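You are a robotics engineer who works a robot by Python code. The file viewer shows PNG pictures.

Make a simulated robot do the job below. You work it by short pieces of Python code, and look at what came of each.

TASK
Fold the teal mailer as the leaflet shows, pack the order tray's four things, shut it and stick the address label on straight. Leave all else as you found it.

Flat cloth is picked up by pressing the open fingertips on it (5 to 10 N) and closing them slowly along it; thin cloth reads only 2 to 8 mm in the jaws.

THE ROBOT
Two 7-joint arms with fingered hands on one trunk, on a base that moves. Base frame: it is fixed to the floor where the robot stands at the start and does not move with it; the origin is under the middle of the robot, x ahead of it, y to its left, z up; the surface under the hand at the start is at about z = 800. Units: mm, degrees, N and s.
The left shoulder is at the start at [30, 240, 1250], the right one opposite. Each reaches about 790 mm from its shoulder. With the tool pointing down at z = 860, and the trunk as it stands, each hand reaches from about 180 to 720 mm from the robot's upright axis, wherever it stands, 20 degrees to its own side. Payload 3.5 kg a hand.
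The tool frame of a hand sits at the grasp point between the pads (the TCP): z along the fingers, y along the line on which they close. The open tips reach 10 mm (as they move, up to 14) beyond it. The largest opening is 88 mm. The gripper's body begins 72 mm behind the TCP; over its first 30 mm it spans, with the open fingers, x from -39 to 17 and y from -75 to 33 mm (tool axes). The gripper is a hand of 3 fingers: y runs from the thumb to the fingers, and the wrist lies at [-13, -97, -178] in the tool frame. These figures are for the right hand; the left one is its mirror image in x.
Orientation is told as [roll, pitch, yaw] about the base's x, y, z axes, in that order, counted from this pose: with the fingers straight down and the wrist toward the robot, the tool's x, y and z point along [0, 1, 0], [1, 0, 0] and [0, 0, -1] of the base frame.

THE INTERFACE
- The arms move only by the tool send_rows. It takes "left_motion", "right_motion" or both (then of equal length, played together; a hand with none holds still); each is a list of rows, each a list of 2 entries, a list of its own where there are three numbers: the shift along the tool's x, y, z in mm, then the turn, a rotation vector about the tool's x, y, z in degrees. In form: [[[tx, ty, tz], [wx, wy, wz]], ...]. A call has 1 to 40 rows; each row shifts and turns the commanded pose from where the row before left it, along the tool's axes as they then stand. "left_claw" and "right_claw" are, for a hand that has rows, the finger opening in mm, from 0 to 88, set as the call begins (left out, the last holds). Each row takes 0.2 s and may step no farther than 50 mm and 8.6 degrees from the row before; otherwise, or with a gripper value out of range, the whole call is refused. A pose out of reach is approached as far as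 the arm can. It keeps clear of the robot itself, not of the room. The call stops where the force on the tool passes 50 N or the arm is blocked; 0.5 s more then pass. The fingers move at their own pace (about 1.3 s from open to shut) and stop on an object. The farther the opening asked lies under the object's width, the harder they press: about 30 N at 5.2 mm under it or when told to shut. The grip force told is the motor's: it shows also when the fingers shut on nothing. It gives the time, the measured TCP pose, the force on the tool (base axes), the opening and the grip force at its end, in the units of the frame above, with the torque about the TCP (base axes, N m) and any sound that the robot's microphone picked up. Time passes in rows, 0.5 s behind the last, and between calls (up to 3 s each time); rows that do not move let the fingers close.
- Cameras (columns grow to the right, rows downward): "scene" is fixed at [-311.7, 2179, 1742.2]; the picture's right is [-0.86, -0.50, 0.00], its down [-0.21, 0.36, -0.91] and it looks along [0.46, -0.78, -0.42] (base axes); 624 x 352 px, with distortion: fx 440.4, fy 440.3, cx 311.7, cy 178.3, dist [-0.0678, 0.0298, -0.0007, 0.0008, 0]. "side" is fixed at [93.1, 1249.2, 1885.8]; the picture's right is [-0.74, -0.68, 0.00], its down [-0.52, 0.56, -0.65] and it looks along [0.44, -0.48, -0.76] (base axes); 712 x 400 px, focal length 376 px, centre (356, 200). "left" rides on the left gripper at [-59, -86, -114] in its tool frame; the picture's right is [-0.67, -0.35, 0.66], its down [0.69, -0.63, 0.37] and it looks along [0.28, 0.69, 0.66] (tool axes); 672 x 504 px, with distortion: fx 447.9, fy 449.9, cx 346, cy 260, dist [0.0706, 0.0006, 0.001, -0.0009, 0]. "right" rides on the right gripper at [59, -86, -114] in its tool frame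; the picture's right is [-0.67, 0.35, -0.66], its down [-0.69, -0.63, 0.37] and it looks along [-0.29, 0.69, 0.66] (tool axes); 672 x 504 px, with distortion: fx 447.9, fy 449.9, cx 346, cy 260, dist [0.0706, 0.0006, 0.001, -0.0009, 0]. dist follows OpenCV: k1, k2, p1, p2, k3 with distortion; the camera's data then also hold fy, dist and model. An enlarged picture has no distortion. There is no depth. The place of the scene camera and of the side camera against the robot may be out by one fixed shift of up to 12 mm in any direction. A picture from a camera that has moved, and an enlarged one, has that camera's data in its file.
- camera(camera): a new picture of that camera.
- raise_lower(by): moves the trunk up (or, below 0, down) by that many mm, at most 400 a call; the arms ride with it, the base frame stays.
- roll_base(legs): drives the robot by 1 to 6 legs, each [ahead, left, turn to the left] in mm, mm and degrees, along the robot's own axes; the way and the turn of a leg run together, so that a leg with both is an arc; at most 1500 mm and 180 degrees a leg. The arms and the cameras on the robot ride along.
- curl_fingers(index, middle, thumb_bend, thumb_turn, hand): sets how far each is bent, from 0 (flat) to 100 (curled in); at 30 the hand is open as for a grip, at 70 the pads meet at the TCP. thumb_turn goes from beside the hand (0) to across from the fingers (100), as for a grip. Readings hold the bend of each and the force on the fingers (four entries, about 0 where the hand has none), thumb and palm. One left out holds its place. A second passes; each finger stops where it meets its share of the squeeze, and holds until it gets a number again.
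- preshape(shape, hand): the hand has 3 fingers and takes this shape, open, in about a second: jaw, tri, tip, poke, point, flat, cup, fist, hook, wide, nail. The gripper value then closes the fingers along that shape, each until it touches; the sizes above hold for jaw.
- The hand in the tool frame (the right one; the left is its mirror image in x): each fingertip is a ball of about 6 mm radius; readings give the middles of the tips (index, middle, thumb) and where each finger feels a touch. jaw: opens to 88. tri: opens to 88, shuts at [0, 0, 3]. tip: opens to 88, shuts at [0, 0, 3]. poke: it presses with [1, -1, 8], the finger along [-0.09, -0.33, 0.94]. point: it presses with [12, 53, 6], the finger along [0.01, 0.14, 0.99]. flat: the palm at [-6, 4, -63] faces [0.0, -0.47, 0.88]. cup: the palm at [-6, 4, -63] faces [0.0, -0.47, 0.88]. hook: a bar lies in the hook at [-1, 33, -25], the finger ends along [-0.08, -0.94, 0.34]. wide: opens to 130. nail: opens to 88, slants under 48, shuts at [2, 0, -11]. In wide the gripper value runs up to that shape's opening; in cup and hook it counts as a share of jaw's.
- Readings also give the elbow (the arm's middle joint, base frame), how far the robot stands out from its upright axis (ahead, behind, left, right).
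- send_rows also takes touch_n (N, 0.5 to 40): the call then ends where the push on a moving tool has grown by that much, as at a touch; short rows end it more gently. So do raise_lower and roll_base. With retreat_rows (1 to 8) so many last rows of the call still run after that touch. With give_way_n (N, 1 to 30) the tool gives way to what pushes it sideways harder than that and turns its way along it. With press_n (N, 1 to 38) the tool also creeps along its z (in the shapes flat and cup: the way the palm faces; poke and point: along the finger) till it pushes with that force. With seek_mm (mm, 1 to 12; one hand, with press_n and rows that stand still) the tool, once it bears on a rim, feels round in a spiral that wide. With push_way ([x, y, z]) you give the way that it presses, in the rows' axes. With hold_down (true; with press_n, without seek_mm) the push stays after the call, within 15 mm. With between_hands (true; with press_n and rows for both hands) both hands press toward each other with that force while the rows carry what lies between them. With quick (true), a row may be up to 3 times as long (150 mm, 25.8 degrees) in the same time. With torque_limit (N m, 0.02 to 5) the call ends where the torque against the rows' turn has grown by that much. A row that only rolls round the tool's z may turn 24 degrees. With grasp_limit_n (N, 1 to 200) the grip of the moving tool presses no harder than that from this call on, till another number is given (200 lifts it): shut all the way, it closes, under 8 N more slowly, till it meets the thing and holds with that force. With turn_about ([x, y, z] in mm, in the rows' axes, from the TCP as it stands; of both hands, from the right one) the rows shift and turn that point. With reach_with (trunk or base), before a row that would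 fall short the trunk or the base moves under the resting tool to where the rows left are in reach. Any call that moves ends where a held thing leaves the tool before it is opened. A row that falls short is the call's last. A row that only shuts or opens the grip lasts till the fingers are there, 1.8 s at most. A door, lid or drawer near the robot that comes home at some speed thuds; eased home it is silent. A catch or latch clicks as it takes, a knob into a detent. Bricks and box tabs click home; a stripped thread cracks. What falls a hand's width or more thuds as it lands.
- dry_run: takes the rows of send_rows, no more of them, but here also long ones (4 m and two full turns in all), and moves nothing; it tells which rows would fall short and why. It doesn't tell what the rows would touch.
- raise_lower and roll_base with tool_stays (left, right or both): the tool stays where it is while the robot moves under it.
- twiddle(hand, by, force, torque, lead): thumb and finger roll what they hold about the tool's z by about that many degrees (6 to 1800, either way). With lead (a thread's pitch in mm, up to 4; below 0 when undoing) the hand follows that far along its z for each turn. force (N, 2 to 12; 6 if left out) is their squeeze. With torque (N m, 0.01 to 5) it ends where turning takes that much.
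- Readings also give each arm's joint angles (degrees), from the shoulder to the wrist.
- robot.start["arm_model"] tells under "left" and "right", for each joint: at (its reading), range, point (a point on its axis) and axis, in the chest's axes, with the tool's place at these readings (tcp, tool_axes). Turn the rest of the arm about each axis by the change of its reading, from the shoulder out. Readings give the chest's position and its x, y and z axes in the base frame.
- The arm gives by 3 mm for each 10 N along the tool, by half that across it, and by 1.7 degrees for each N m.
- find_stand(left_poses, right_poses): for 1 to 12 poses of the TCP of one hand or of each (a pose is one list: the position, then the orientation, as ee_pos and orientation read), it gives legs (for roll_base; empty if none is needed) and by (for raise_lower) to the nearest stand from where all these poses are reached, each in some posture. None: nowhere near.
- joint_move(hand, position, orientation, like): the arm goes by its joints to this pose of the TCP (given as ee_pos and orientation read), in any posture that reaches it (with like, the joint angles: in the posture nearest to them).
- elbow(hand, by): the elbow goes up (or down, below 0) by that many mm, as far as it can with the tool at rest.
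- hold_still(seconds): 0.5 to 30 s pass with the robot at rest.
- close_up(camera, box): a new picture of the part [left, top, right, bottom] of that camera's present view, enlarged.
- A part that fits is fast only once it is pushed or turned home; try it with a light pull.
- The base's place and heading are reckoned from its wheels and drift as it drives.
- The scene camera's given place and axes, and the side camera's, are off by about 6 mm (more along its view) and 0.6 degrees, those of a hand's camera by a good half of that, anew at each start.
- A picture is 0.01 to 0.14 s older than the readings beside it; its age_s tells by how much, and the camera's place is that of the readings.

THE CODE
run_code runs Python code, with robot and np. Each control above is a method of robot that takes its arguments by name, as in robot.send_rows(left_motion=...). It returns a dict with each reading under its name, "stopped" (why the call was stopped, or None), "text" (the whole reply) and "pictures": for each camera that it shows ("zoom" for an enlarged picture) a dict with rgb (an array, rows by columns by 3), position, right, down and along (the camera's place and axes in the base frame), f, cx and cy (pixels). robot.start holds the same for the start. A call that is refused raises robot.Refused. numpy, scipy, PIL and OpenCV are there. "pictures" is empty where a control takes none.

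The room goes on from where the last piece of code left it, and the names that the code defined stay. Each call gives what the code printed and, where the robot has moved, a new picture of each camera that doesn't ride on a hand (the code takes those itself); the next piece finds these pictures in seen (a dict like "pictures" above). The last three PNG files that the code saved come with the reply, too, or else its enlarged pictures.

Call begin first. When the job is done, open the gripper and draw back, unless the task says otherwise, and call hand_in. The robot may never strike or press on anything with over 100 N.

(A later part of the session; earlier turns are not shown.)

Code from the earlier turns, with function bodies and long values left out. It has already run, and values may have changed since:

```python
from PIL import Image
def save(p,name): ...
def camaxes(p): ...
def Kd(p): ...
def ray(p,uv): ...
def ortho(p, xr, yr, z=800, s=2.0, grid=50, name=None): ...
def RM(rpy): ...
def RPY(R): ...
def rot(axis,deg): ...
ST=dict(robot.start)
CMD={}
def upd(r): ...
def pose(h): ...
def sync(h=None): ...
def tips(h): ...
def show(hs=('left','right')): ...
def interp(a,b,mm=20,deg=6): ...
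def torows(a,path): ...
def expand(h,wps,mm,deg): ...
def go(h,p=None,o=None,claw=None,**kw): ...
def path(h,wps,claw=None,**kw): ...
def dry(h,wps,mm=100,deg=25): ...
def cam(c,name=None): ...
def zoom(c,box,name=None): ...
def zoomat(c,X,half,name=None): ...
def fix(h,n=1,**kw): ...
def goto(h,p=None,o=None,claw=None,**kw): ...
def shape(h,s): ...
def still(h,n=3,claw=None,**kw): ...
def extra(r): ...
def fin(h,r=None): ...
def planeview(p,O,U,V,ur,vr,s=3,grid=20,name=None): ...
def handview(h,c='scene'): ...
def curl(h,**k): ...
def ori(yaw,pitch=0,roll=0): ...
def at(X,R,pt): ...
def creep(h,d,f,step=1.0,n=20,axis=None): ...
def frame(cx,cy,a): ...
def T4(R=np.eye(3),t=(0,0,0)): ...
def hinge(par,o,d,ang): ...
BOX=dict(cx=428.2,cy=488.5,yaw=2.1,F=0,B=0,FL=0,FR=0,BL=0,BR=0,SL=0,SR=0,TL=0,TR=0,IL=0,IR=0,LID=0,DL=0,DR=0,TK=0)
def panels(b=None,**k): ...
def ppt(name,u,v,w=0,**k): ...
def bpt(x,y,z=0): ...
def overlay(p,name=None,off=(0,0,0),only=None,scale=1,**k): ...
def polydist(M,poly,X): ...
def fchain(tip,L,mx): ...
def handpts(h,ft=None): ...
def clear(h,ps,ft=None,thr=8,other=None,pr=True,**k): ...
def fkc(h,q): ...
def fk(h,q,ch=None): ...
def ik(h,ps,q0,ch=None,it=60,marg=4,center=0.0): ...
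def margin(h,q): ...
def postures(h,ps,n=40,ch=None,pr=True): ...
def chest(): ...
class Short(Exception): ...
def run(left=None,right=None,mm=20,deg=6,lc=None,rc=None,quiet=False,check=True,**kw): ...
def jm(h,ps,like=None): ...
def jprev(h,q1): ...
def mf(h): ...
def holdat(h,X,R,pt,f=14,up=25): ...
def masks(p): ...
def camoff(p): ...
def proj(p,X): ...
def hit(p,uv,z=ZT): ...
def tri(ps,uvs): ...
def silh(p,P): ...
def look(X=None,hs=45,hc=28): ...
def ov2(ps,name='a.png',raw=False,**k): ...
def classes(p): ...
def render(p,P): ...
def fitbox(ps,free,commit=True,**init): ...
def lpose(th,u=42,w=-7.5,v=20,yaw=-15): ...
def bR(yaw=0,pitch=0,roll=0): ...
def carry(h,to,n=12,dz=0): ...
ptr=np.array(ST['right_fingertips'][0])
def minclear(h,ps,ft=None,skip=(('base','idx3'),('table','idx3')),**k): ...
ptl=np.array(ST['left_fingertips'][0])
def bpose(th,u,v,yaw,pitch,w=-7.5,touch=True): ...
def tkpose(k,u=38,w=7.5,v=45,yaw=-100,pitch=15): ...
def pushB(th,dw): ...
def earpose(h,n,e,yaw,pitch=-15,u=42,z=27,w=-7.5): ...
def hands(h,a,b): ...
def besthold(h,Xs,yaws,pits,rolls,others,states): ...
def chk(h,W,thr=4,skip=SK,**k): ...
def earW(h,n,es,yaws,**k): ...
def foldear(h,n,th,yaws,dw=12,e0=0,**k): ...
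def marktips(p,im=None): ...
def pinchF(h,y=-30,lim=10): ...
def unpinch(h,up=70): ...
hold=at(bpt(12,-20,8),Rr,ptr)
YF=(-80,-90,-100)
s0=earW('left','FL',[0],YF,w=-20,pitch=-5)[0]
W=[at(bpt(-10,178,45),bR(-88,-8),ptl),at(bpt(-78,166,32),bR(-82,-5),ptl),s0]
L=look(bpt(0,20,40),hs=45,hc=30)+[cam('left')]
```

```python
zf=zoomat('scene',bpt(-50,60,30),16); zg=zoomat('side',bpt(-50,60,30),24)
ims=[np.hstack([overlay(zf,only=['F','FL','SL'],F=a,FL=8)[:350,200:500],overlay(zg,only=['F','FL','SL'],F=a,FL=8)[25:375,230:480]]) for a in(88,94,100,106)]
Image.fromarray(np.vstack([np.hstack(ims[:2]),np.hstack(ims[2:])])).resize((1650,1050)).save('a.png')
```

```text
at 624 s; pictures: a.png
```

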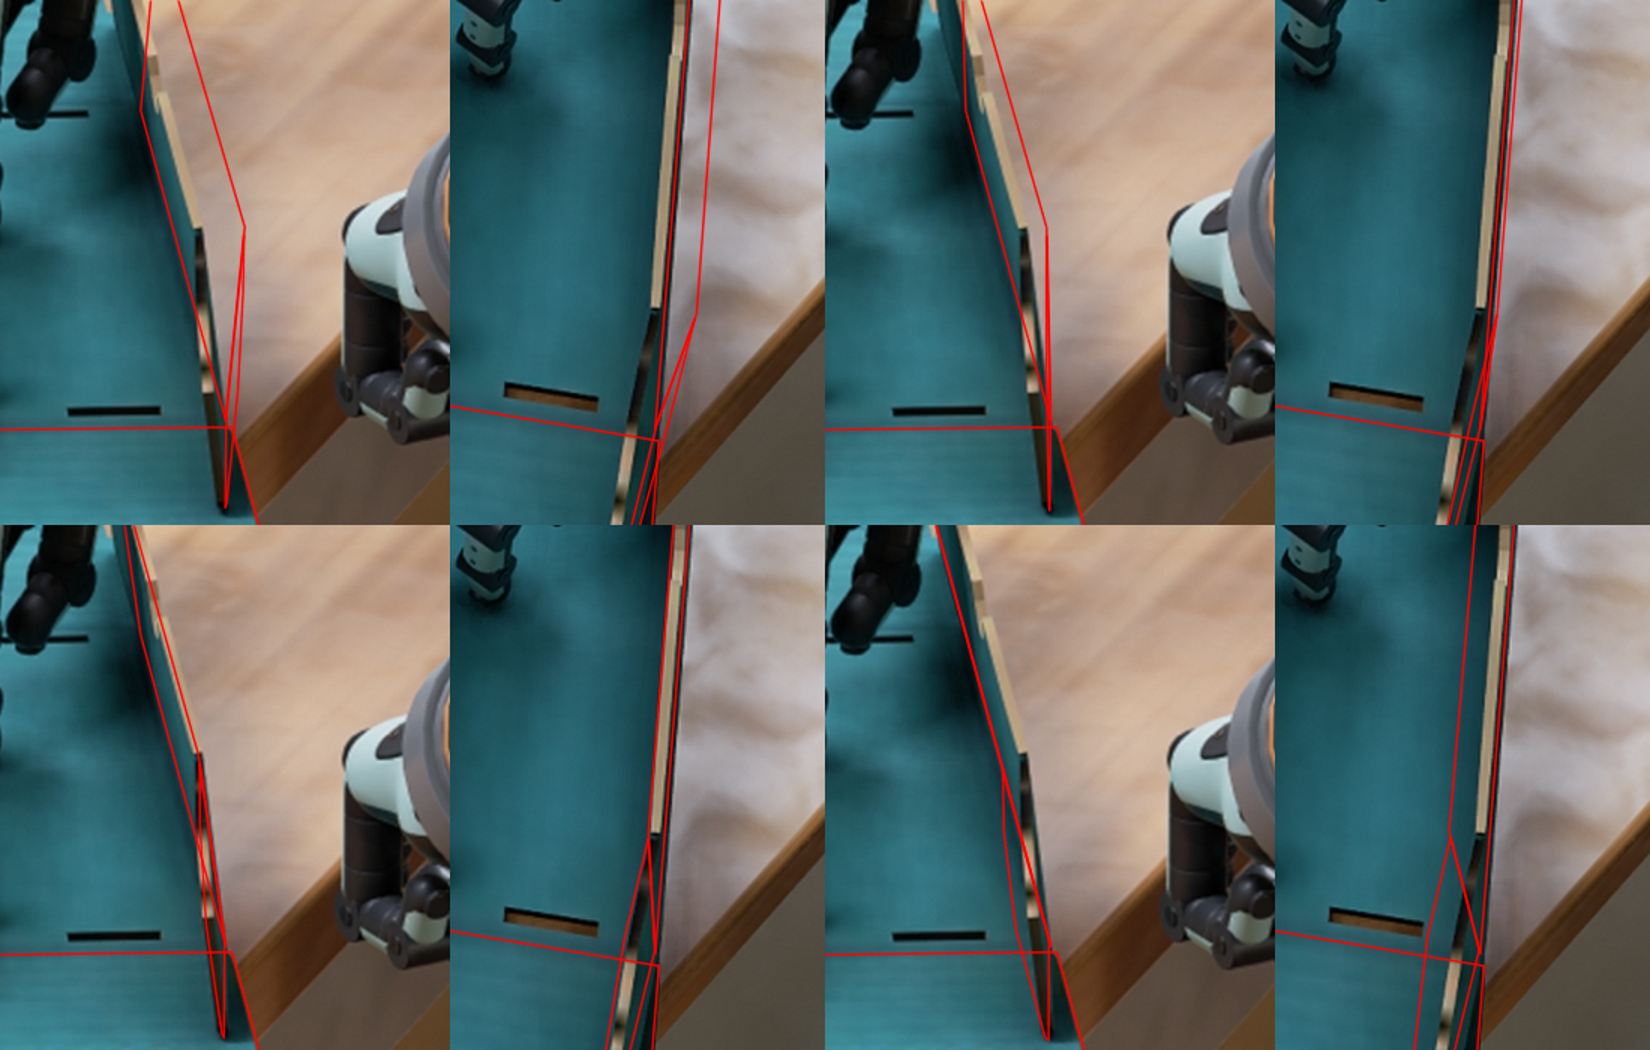

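```python
BOX.update(F=99.5,FL=8)
Rr=bR(35,22); hold=at(bpt(14,12,8),Rr,ptr); clear('right',hold,thr=20)
holdat('right',bpt(14,12,8),Rr,ptr,f=16,up=20)
L=look(bpt(0,20,40),hs=45,hc=30); fitbox(L,['cx','cy','yaw'])
def fin_pose(a,w=7.5): return at(ppt('F',44,-62,w,F=a),bR(-102,8),ptl)
s1=fin_pose(99.5,16); s0=(s1[0]+[0,0,45],s1[1])
for a in(99.5,85,72): clear('left',fin_pose(a),F=a,thr=10,other=hold)
W=[(CMD['left'][0]+[0,0,55],None),s0,s1]; 
W[0]=(W[0][0],CMD['left'][1]); chk('left',W)
path('left',W[:2],quiet=True); fix('left')
path('left',[s1]+[fin_pose(a) for a in(99,90,82,74)],mm=4); upd(robot.hold_still(seconds=2)); print(mf('left'))
def fview(a,name,**k):
    zf=zoomat('scene',bpt(-40,60,30),18); zg=zoomat('side',bpt(-40,60,30),27)
    ov2([zg,zf],name,only=['F','FL','SL','BL'],F=a,**k)
fview(74,'a.png')
path('left',[fin_pose(85),s1,s0],mm=6); fview(86,'b.png')
```

```text
[('base', 'idx3', 0.2), ('table', 'idx3', 2.2)]
hold right [ 1.000e-02 -4.080e+00  1.589e+01] [15.4, 0.0, 0.0, 0.0, 0.0, 0.0] [453.4 601.6 810.6]
{'cx': 446.8, 'cy': 582.6, 'yaw': 31.7} cost -84.2 best -91.3
[('F', 'idx2', -1.3)]
[('F', 'idx3', 1.4)]
[('F', 'idx3', 1.6)]
min clearance ('F', 'idx2', 7.2)
L p [353.5 655.5 854.7] o [  0.5   8.  -70.2] F [1.5, 0.0, 0.5] gap 80.5 gf 0.1 ff [1.4, 0.0, 0.0, 0.0, 0.0, 0.0] cmd-err [-0.2 -0.2  0.3]
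[1.   1.08 0.23]
L p [378.3 670.6 896.1] o [  0.4   8.1 -70.3] F [-0.2, -0.6, -1.0] gap 0.1 gf 0.0 ff [0.0, 0.0, 0.0, 0.0, 0.0, 0.0] cmd-err [0.8 0.2 0.3]
at 645 s; pictures: scene, side, a.png, b.png
```

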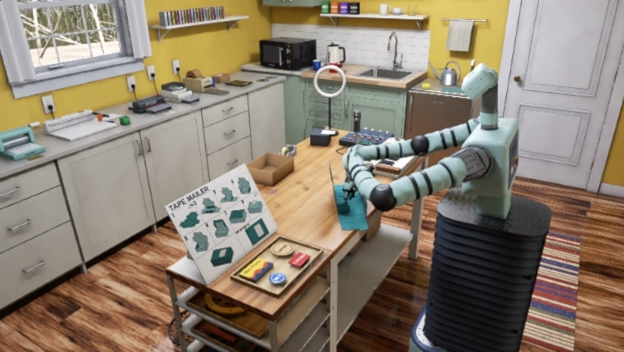

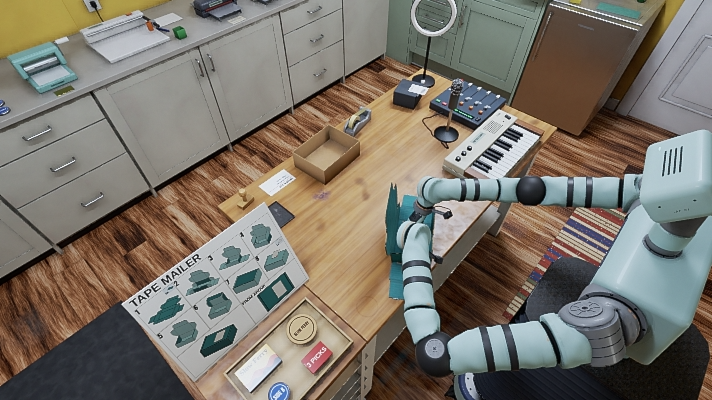

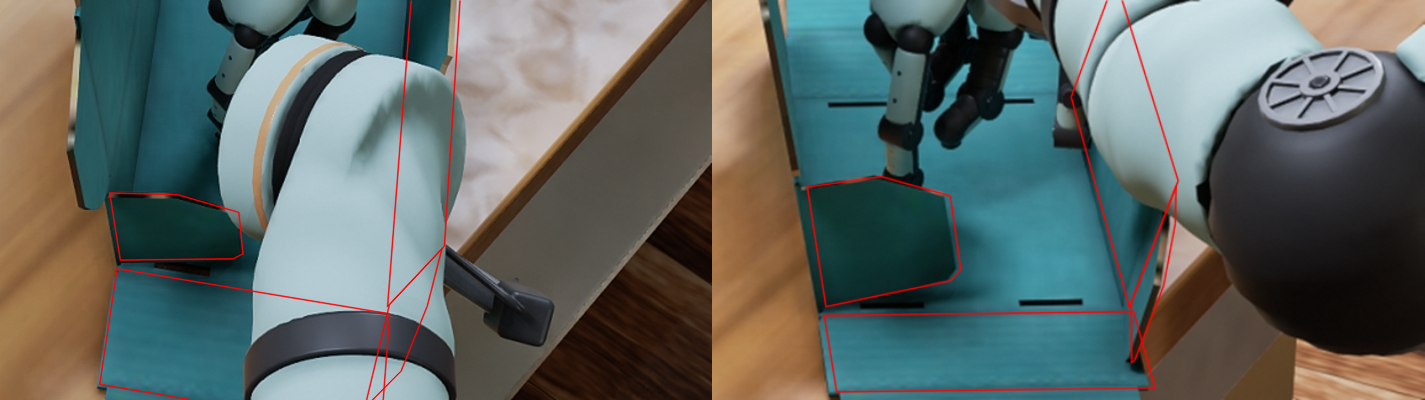

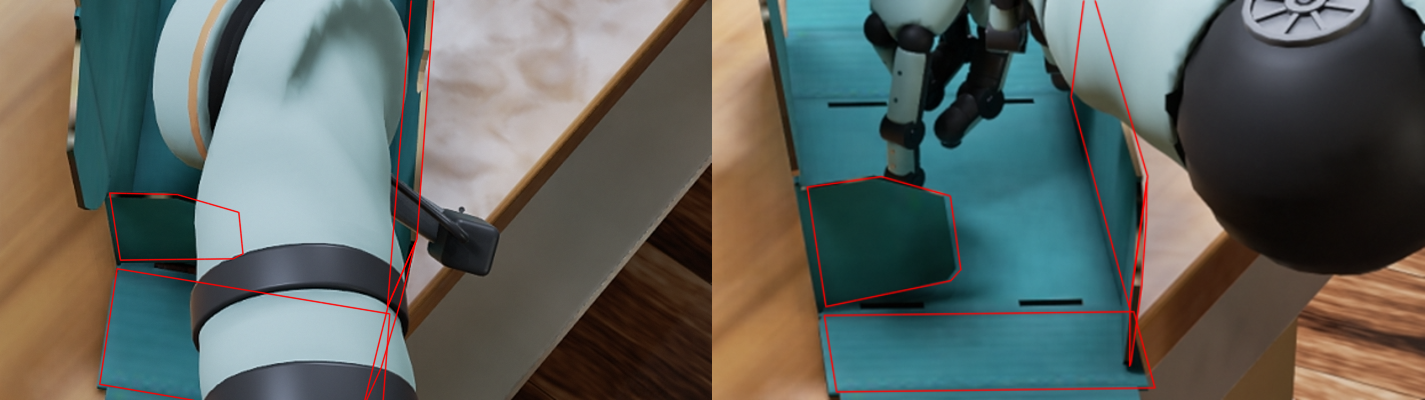

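```python
path('left',[s1]+[fin_pose(a) for a in(90,82,76,70.5)],mm=5,quiet=True); upd(robot.hold_still(seconds=2))
path('left',[fin_pose(85),s1,s0],mm=6,quiet=True)
BOX.update(F=86)
YF=(-74,-88,-100); ek=dict(pitch=-5,z=15,u=44)
s0=earW('left','FL',[4],YF,w=-20,**ek)[0]
W=[at(bpt(-84,138,85),s0[1],ptl),s0]; chk('left',W)
path('left',W,quiet=True); fix('left'); fview(86,'b.png')
path('left',earW('left','FL',[8,20,32,44],YF,**ek),mm=5,deg=3); print(mf('left'),mf('right'))
fview(88,'a.png',FL=44)
```

```text
min clearance ('FL', 'idx2', 14.3)
L p [322.1 718.8 815.7] o [ -0.1  -5.  -49.6] F [-1.4, -0.6, 0.2] gap 80.8 gf 0.0 ff [1.1, 0.0, 0.1, 0.0, 0.0, 0.1] cmd-err [-2.5 -2.3  1. ]
[1.24 0.74 0.1 ] [-1.29 -0.89 14.83]
at 662 s; pictures: scene, side, b.png, a.png
```

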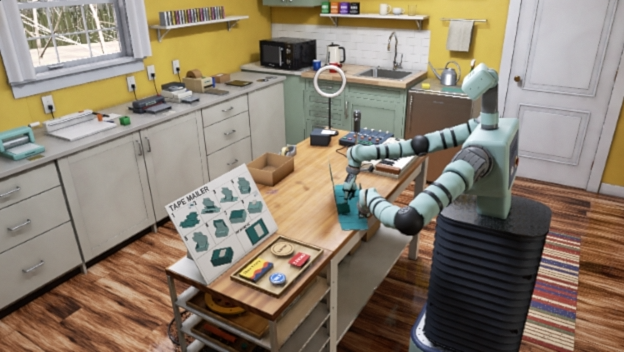

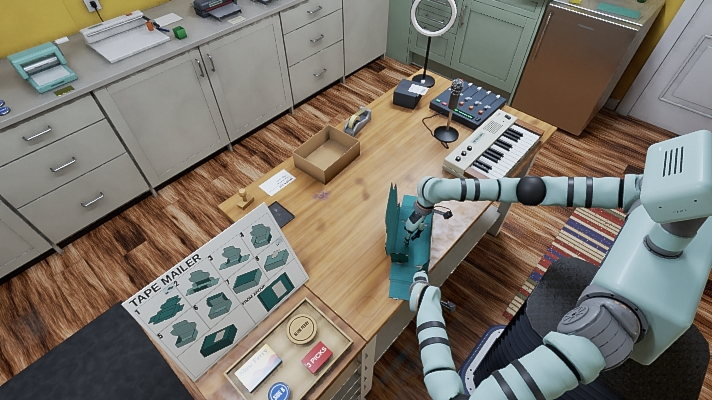

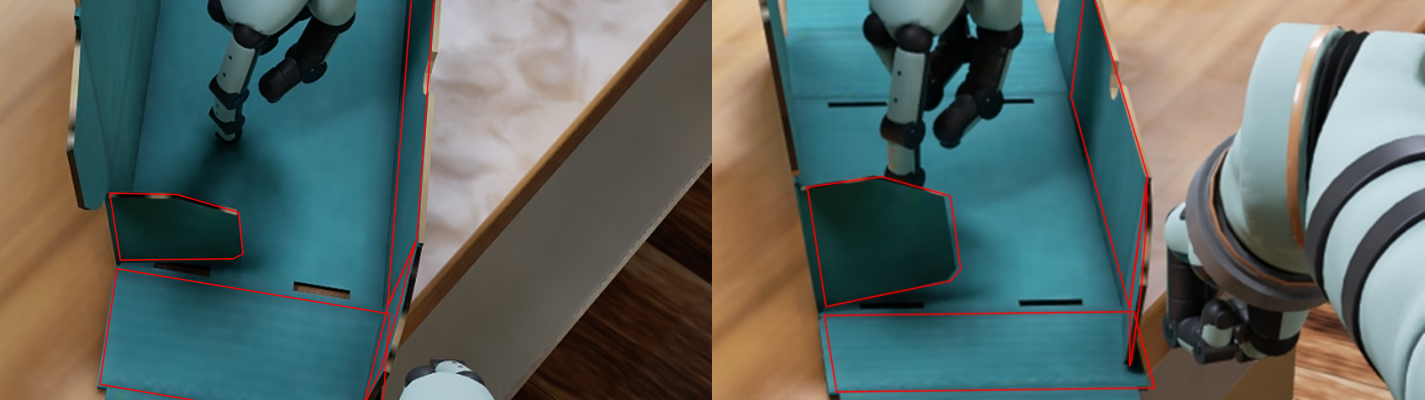

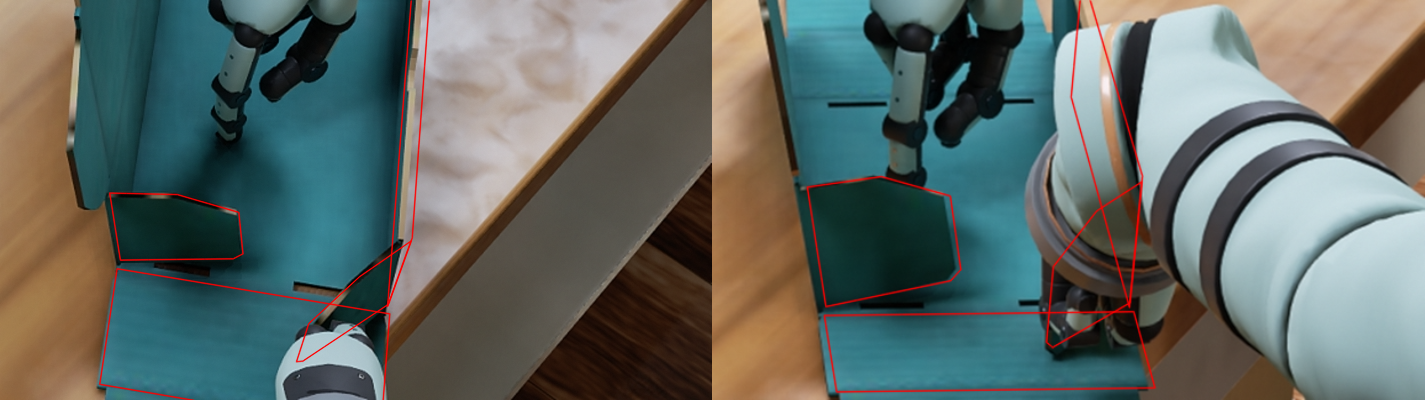

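```python
BOX.update(F=88)
foldear('left','FL',114,YF,e0=44,**ek)
go('left',*at(bpt(-60,175,45),bR(-85,-8),ptl),quiet=True)
fview(87,'b.png',FL=90); cam('right','c.png');
```

```text
[-0.59  0.63  0.35] [0.7, 0.0, 0.0, 0.0, 0.0, 0.1]
[-0.12  0.64 -0.07] [0.7, 0.0, 0.0, 0.0, 0.0, 0.1]
at 683 s; pictures: scene, side, a.png, b.png, c.png
```

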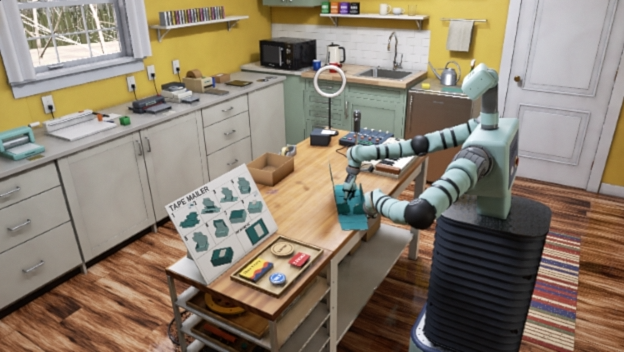

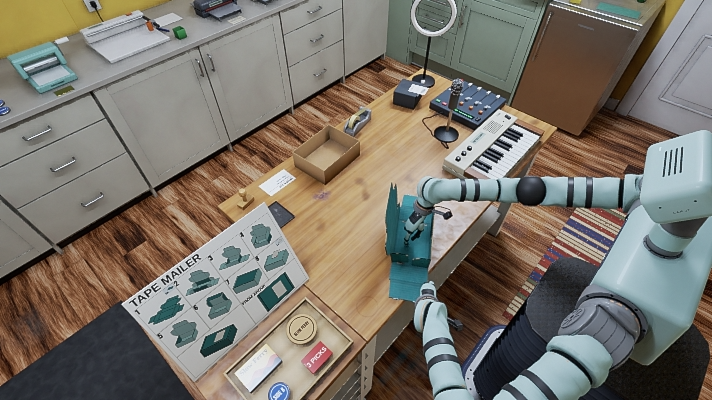

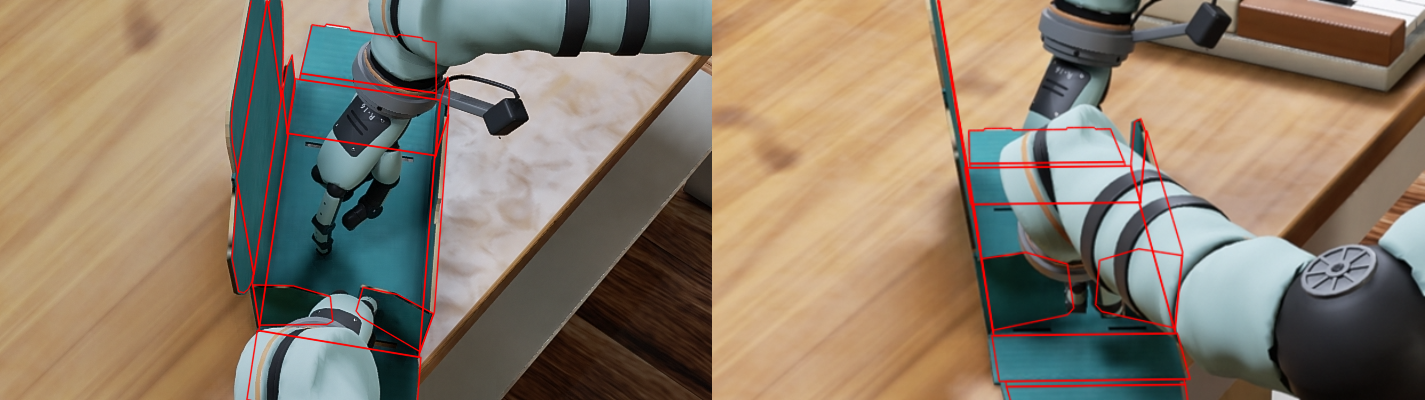

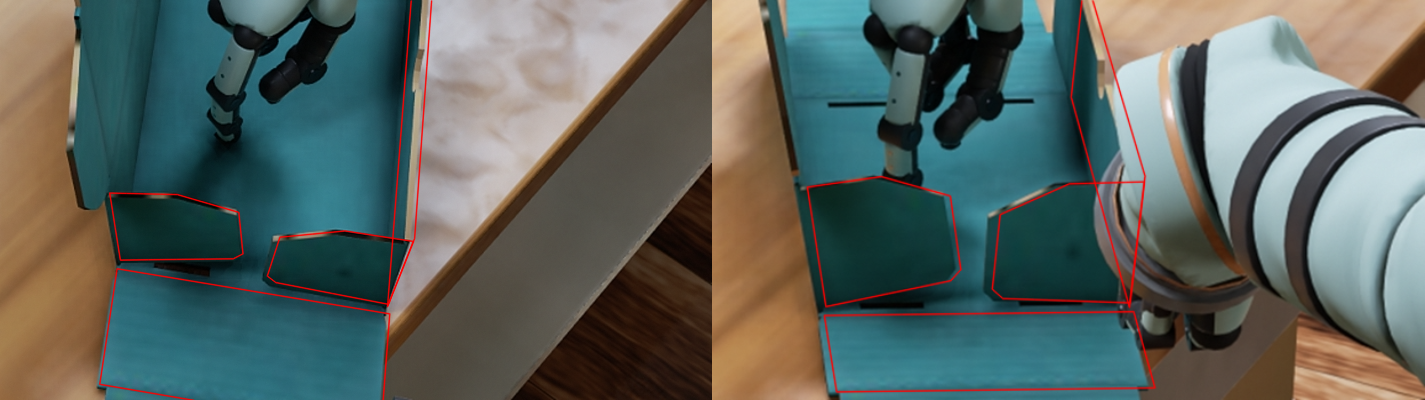

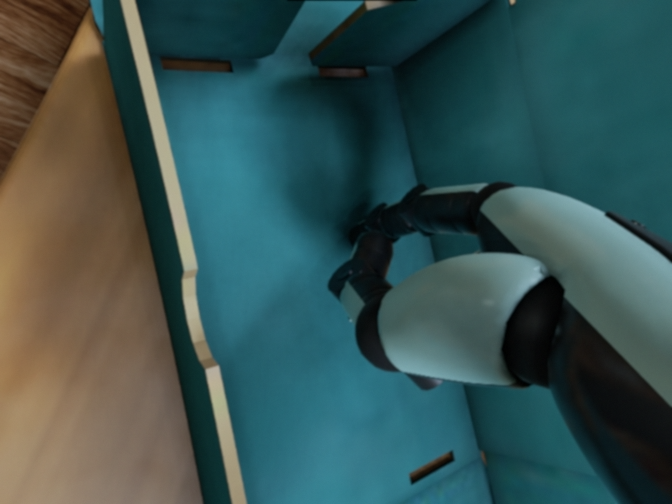

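```python
BOX.update(F=91,FL=91,BL=95)
go('left',[320,800,900],ori(-40,-8),quiet=True)
go('right',CMD['right'][0]+[0,0,20],quiet=True,mm=5); go('right',CMD['right'][0]+[-8,-8,70],quiet=True)
L=look(bpt(0,10,70),hs=55,hc=36); fitbox(L,['cx','cy','yaw','B'])
pinchF('right')
W=carry('right',(452,500,-36)); path('right',W,mm=8,deg=3.5); unpinch('right')
BOX.update(cx=450,cy=500,yaw=-32)
L=look(bpt(0,10,70),hs=55,hc=36); fitbox(L,['cx','cy','yaw','B','F']); ov2(L)
```

```text
{'cx': 447.8, 'cy': 584.1, 'yaw': 31.7, 'B': 80.9} cost -62.5 best -65.0
R p [413.6 528.9 887.4] o [ 0.   0.  31.9] F [-0.1, 0.5, -0.2] gap 29.4 gf 0.2 ff [0.1, 0.0, 0.0, 0.0, 0.1, 0.0] cmd-err [-0.1  1.1 -1.6]
R p [413.5 527.7 844.1] o [ 0.   0.3 31.4] F [0.9, 0.8, -0.3] gap 29.4 gf 0.1 ff [0.0, 0.0, 0.1, 0.1, 0.0, 0.1] cmd-err [-0.2 -0.1  0.1]
R p [413.4 526.7 844.4] o [ 0.   0.3 31.3] F [-0.8, 0.6, -1.2] gap 0.1 gf 9.7 ff [8.8, 1.6, 0.1, 0.0, 10.5, 0.1] cmd-err [-0.3 -1.1  0.4]
['right_mean force: [-0.22, 0.1, 0.05]', 'right_torque: [-0.02, 0.0, -0.02]', 'right_bend: [69.0, 71.0, 69.0, 100.0]', 'right_fingertips: [[4.5, 1.9, 3.3], [-8.8, 3.7, 2.2], [0.2, -8.5, 3.3]]', 'right_touch: [[4.4, -0.9, 3.1], [-8.6, -0.9, 2.3], [0.2, -3.5, 2.1]]']
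R p [387.  509.6 844.3] o [  0.1   0.3 -36.1] F [1.0, 0.7, 1.2] gap 0.1 gf 9.5 ff [6.8, 4.8, 0.0, 0.1, 10.8, 0.0] cmd-err [ 0.  -0.6  0.3]
{'cx': 454.9, 'cy': 516.1, 'yaw': -22.5, 'B': 80.1, 'F': 85.8} cost -75.1 best -110.6
at 705 s; pictures: scene, side, a.png
```

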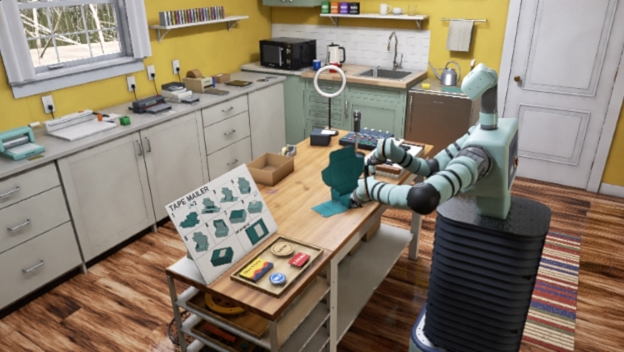

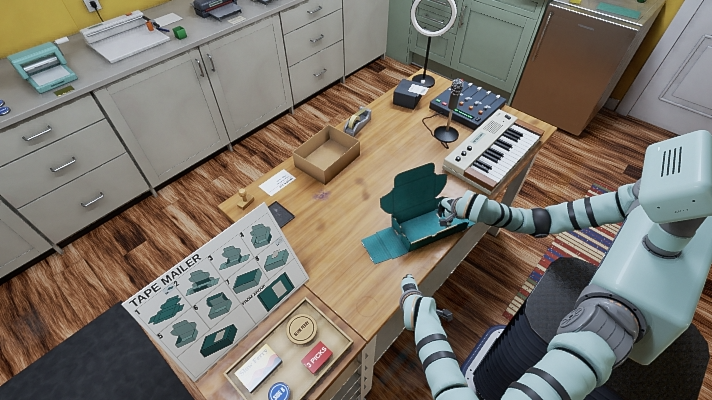

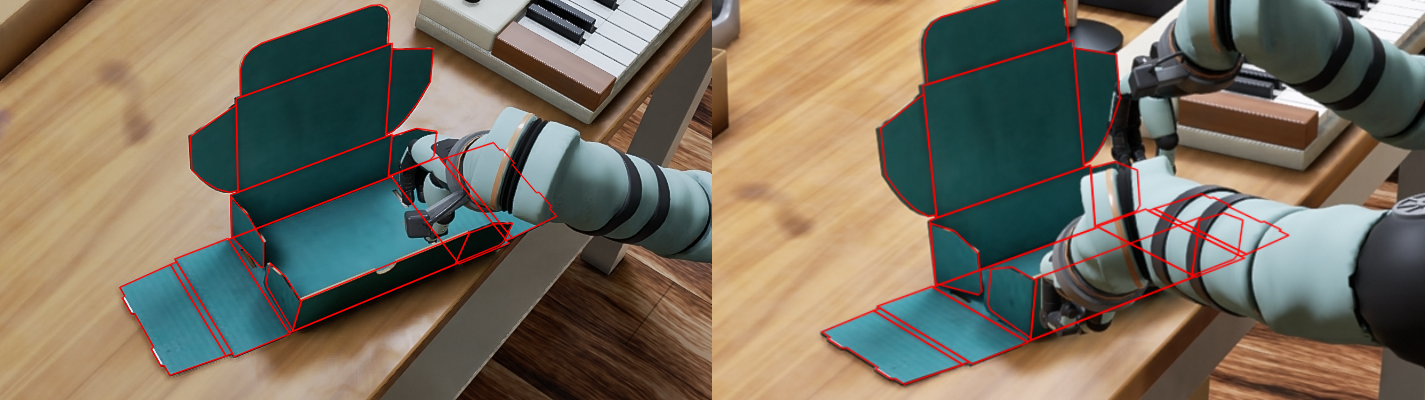

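```python
BOX.update(F=88)
pinchF('right',y=-25,lim=14)
W=carry('right',(440,510,-45)); path('right',W,mm=6,deg=3); unpinch('right')
go('right',[330,300,920],ori(20,0),quiet=True)
BOX.update(cx=440,cy=510,yaw=-42)
L=look(bpt(0,0,70),hs=55,hc=36); fitbox(L,['cx','cy','yaw','B','F']); ov2(L)
```

```text
R p [389.2 518.  887.5] o [  0.1  -0.2 -22.3] F [0.4, 0.1, -0.6] gap 30.8 gf 0.0 ff [0.1, 0.1, 0.0, 0.1, 0.0, 0.0] cmd-err [ 0.   1.7 -1.5]
R p [387.6 516.2 844. ] o [ -0.1   0.4 -22.8] F [0.2, 0.0, -0.1] gap 31.4 gf 0.1 ff [0.0, 0.0, 0.0, 0.1, 0.0, 0.0] cmd-err [-1.6 -0.1  0. ]
R p [387.7 516.  843.9] o [ -0.1   0.4 -22.7] F [0.4, 0.7, -0.2] gap 0.6 gf 13.6 ff [6.6, 5.5, 0.0, 0.0, 12.0, 0.0] cmd-err [-1.5 -0.3 -0.1]
['right_mean force: [0.17, -0.07, -0.02]', 'right_torque: [-0.03, -0.03, 0.02]', 'right_bend: [71.0, 71.0, 67.0, 100.0]', 'right_fingertips: [[5.4, 1.4, 3.1], [-8.5, 2.2, 2.6], [1.1, -8.0, 2.1]]', 'right_touch: [[6.0, -1.5, 3.0], [-7.9, -0.6, 4.2], [1.5, -3.8, 1.9]]']
R p [379.  536.5 844.3] o [ -0.4   0.2 -44.9] F [0.6, -0.1, 0.3] gap 0.8 gf 13.9 ff [6.0, 6.5, 0.1, 0.0, 12.6, 0.1] cmd-err [-0.4  1.2  0.3]
Traceback (most recent call last):
  File "code74", line 4, in <module>
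    W=carry('right',(440,510,-45)); path('right',W,mm=6,deg=3); unpinch('right')
                                                                ~~~~~~~^^^^^^^^^
  File "code63", line 12, in unpinch
    still(h,n=5,claw=30,quiet=True); sync(h); go(h,CMD[h][0]+[0,0,up],quiet=True)
                                              ~~^^^^^^^^^^^^^^^^^^^^^^^^^^^^^^^^^
  File "code6", line 65, in go
    return run(**{h:[(p,o)],h[0]+'c':claw},**kw)
  File "code28", line 16, in run
    if 'fall short' in t: raise Short('dry: '+t[:500])
                          ^^^^^^^^^^^^^^^^^^^^^^^^^^^^
Short: dry: right hand would fall short: row 3, 4 (row 3: the arm would meet the robot's body; short by 3.0 mm and 0.0 degrees; another posture of the arm reaches the last pose; with reach_with the robot looks for a place from which the rows are in reach)
right fingertips at the last pose, as now bent (base frame): [[397.0, 526.0, 912.0], [387.0, 514.0, 912.0], [363.0, 551.0, 913.0]]
at 718 s; pictures: scene, side
```

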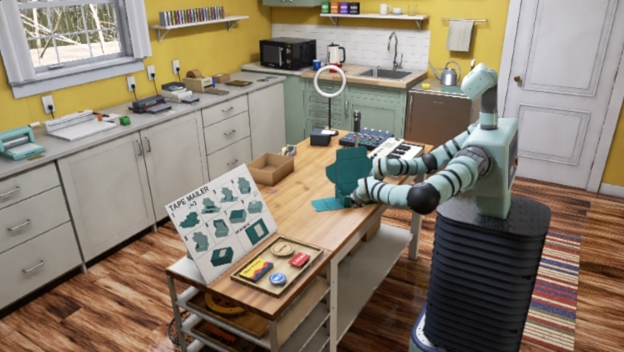

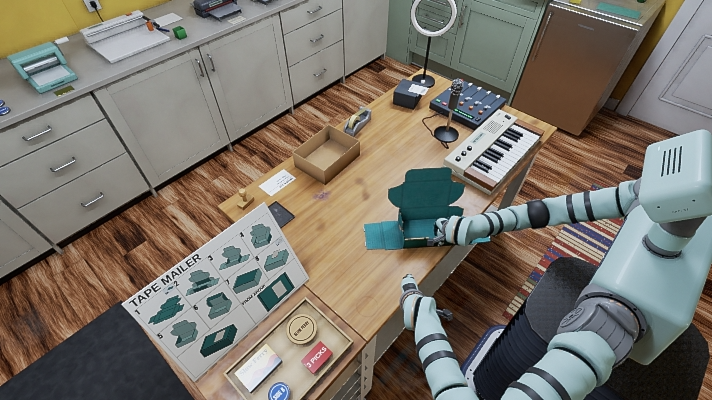

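```python
p=CMD['right'][0]
path('right',[(p+[0,0,32],None),(p+[0,-50,55],ori(-20,0)),(np.array([340,330,900.]),ori(20,0))])
BOX.update(cx=440,cy=510,yaw=-42)
L=look(bpt(0,0,70),hs=55,hc=36); fitbox(L,['cx','cy','yaw','B','F']); ov2(L)
```

```text
R p [337.6 328.9 900.3] o [ 0.4 -0.3 19.6] F [0.7, -0.9, -0.5] gap 30.0 gf 0.2 ff [0.1, 0.0, 0.1, 0.1, 0.1, 0.0] cmd-err [-2.4 -1.1  0.3]
{'cx': 439.2, 'cy': 515.5, 'yaw': -42.8, 'B': 80.4, 'F': 86.6} cost -122.1 best -128.5
at 722 s; pictures: scene, side, a.png
```

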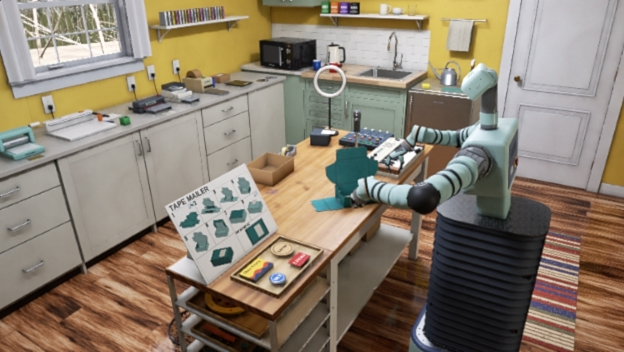

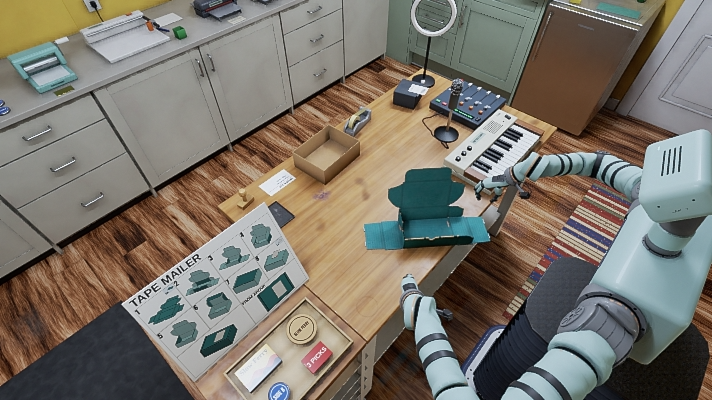

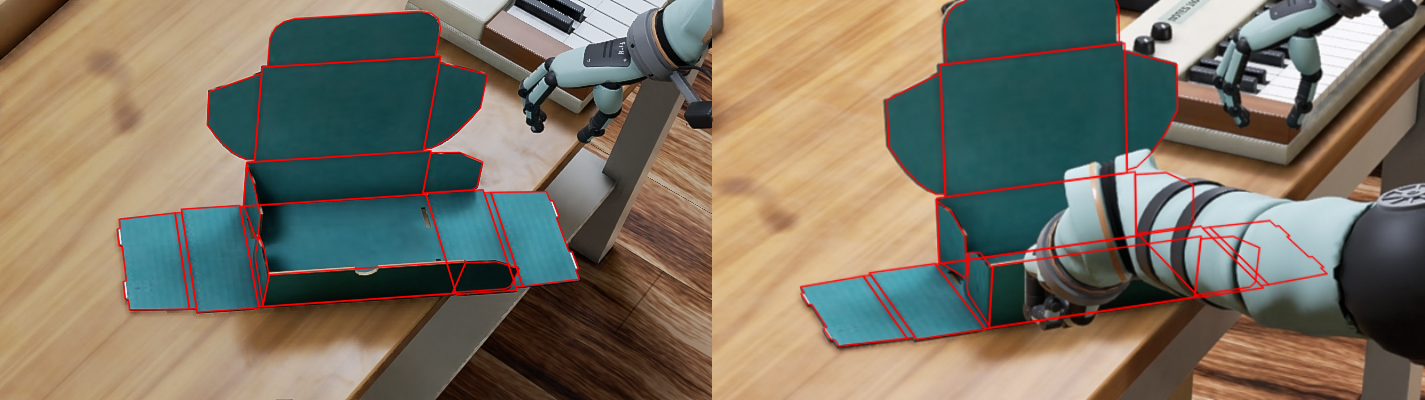

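```python
BOX.update(F=88.5,B=81)
shape('right','point')
Rl=bR(-35,22); hold=at(bpt(12,-10,8),Rl,ptl); clear('left',hold,thr=22)
W=[(np.array([350,720,930.]),ori(-60,10)),(hold[0]+[0,0,85],Rl)]; chk('left',W); path('left',W,quiet=True)
holdat('left',bpt(12,-10,8),Rl,ptl,f=15)
L=look(bpt(0,0,70),hs=55,hc=36); fitbox(L,['cx','cy','yaw'])
YB=(112,96,80); ek=dict(pitch=-10,z=17,u=44)
for e,w in zip((0,30,60,90,114),earW('right','BR',(0,30,60,90,114),YB,**ek)): clear('right',w,BR=e,thr=10,other=hold)
s0=earW('right','BR',[0],YB,w=-20,**ek)[0]
W=[at(bpt(60,-175,55),bR(105,-8),ptr),s0]; chk('right',W)
path('right',W,quiet=True); fix('right'); print(ST['right_joint angles'],ST['right_elbow'])
foldear('right','BR',112,YB,**ek)
go('right',*at(bpt(0,-170,45),bR(90,-8),ptr),quiet=True)
L=look(bpt(0,-40,40),hs=40,hc=28); fitbox(L,['cx','cy','yaw','B']); ov2(L,'b.png',BR=90)
overlay(cam('left'),'c.png',BR=90);
```

```text
[('base', 'idx3', 1.7), ('table', 'idx3', 3.7)]
min clearance ('F', 'idx3', 39.6)
hold left [ 0.02  1.87 14.74] [15.3, 0.1, 0.0, 0.1, 0.0, 0.0] [442.4 501.6 809.4]
{'cx': 442.2, 'cy': 516.1, 'yaw': -41.3} cost -96.3 best -103.9
[('BR', 'idx2', -0.6)]
[('BR', 'idx3', -0.8)]
[('BR', 'idx3', -1.2)]
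[('BR', 'idx3', -1.2)]
[('BR', 'idx3', -1.1)]
min clearance ('BR', 'idx3', 3.1)
[40.2, 45.8, -32.3, 83.2, 109.3, -68.2, -34.7] [110.9, 73.6, 977.5]
[-0.66 -0.22  0.36] [0.8, 0.0, 0.1, 0.1, 0.0, 0.0]
[-0.45 -0.27 -0.02] [0.6, 0.0, 0.0, 0.0, 0.0, 0.0]
{'cx': 441.7, 'cy': 516.8, 'yaw': -41.3, 'B': 82.0} cost -141.4 best -157.5
at 762 s; pictures: scene, side, a.png, b.png, c.png
```

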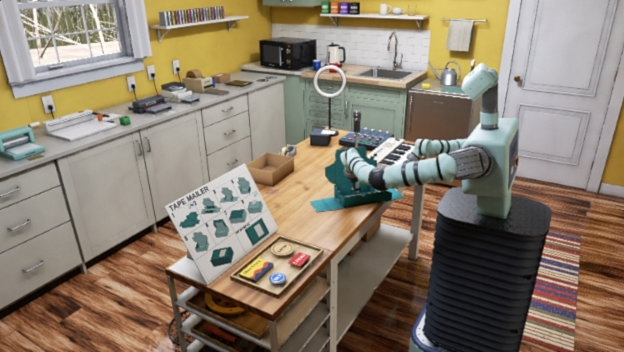

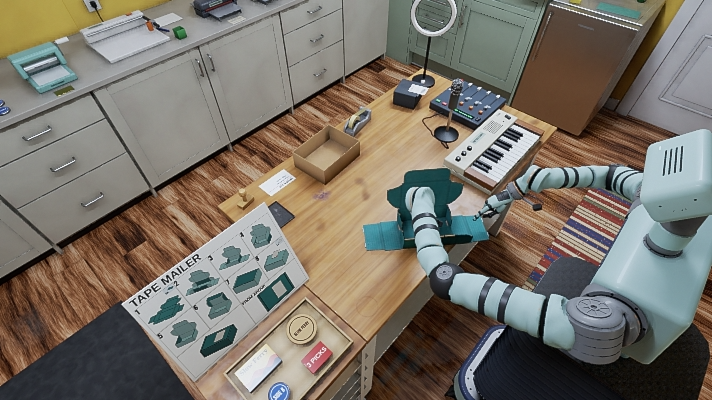

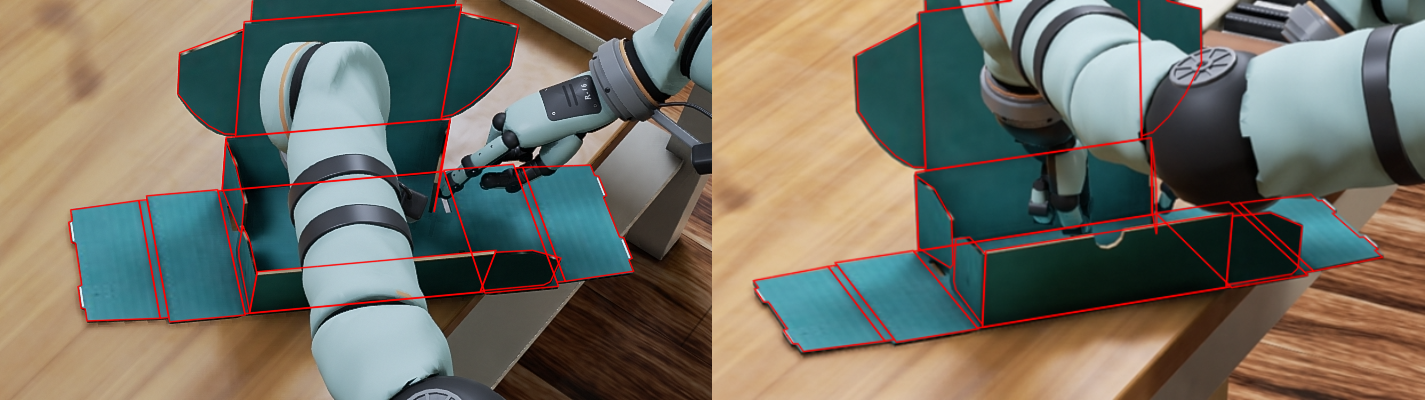

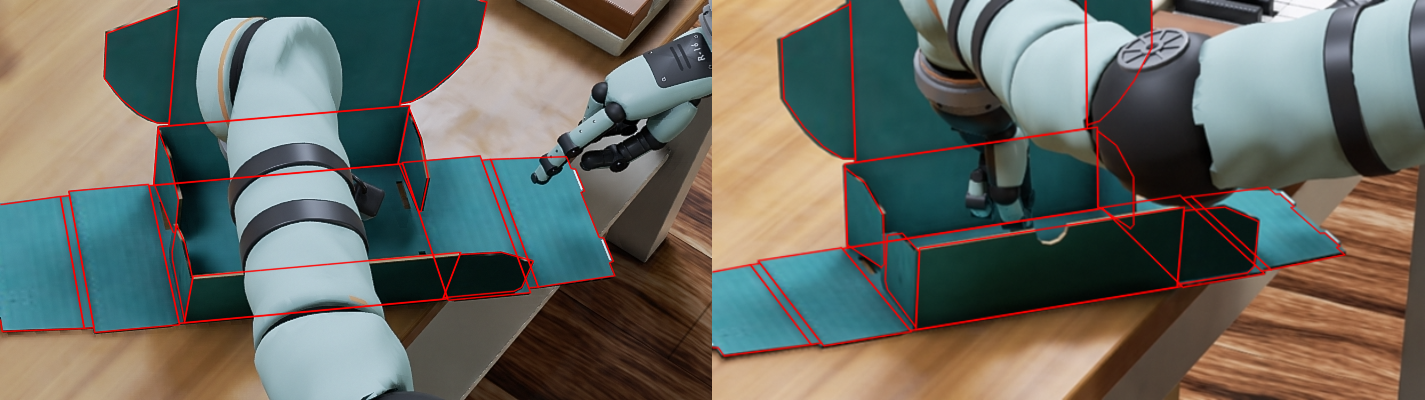

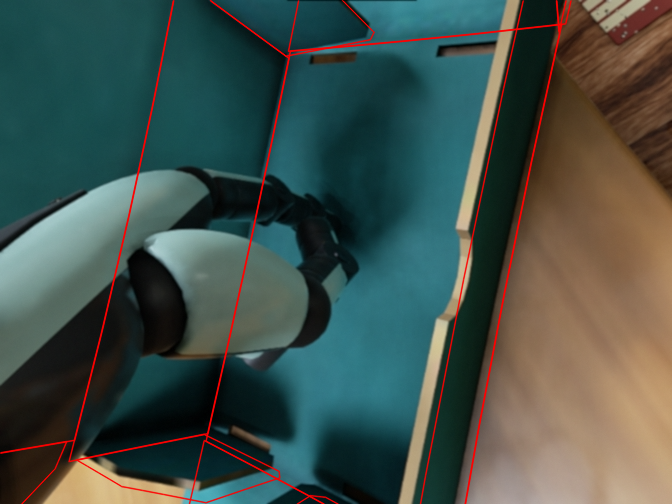

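```python
BOX.update(BR=91)
YF=(78,90,100); ek=dict(pitch=-5,z=15,u=44)
s0=earW('right','FR',[0],YF,w=-20,**ek)[0]
W=[at(bpt(-78,-168,32),bR(82,-5),ptr),s0]; chk('right',W)
path('right',W,quiet=True); fix('right')
foldear('right','FR',112,YF,**ek)
go('right',*at(bpt(-10,-170,45),bR(90,-8),ptr),quiet=True)
L=look(bpt(0,-40,40),hs=40,hc=28); fitbox(L,['cx','cy','yaw','B']); ov2(L,'b.png',FR=90)
overlay(cam('right'),'c.png',FR=90);
```

```text
min clearance ('FR', 'idx2', 10.9)
[ 0.18 -0.54 -0.09] [0.7, 0.1, 0.1, 0.0, 0.0, 0.0]
[-0.21 -0.54 -0.1 ] [0.4, 0.0, 0.0, 0.0, 0.0, 0.0]
{'cx': 441.9, 'cy': 516.8, 'yaw': -41.3, 'B': 82.1} cost -136.7 best -157.9
at 788 s; pictures: scene, side, a.png, b.png, c.png
```

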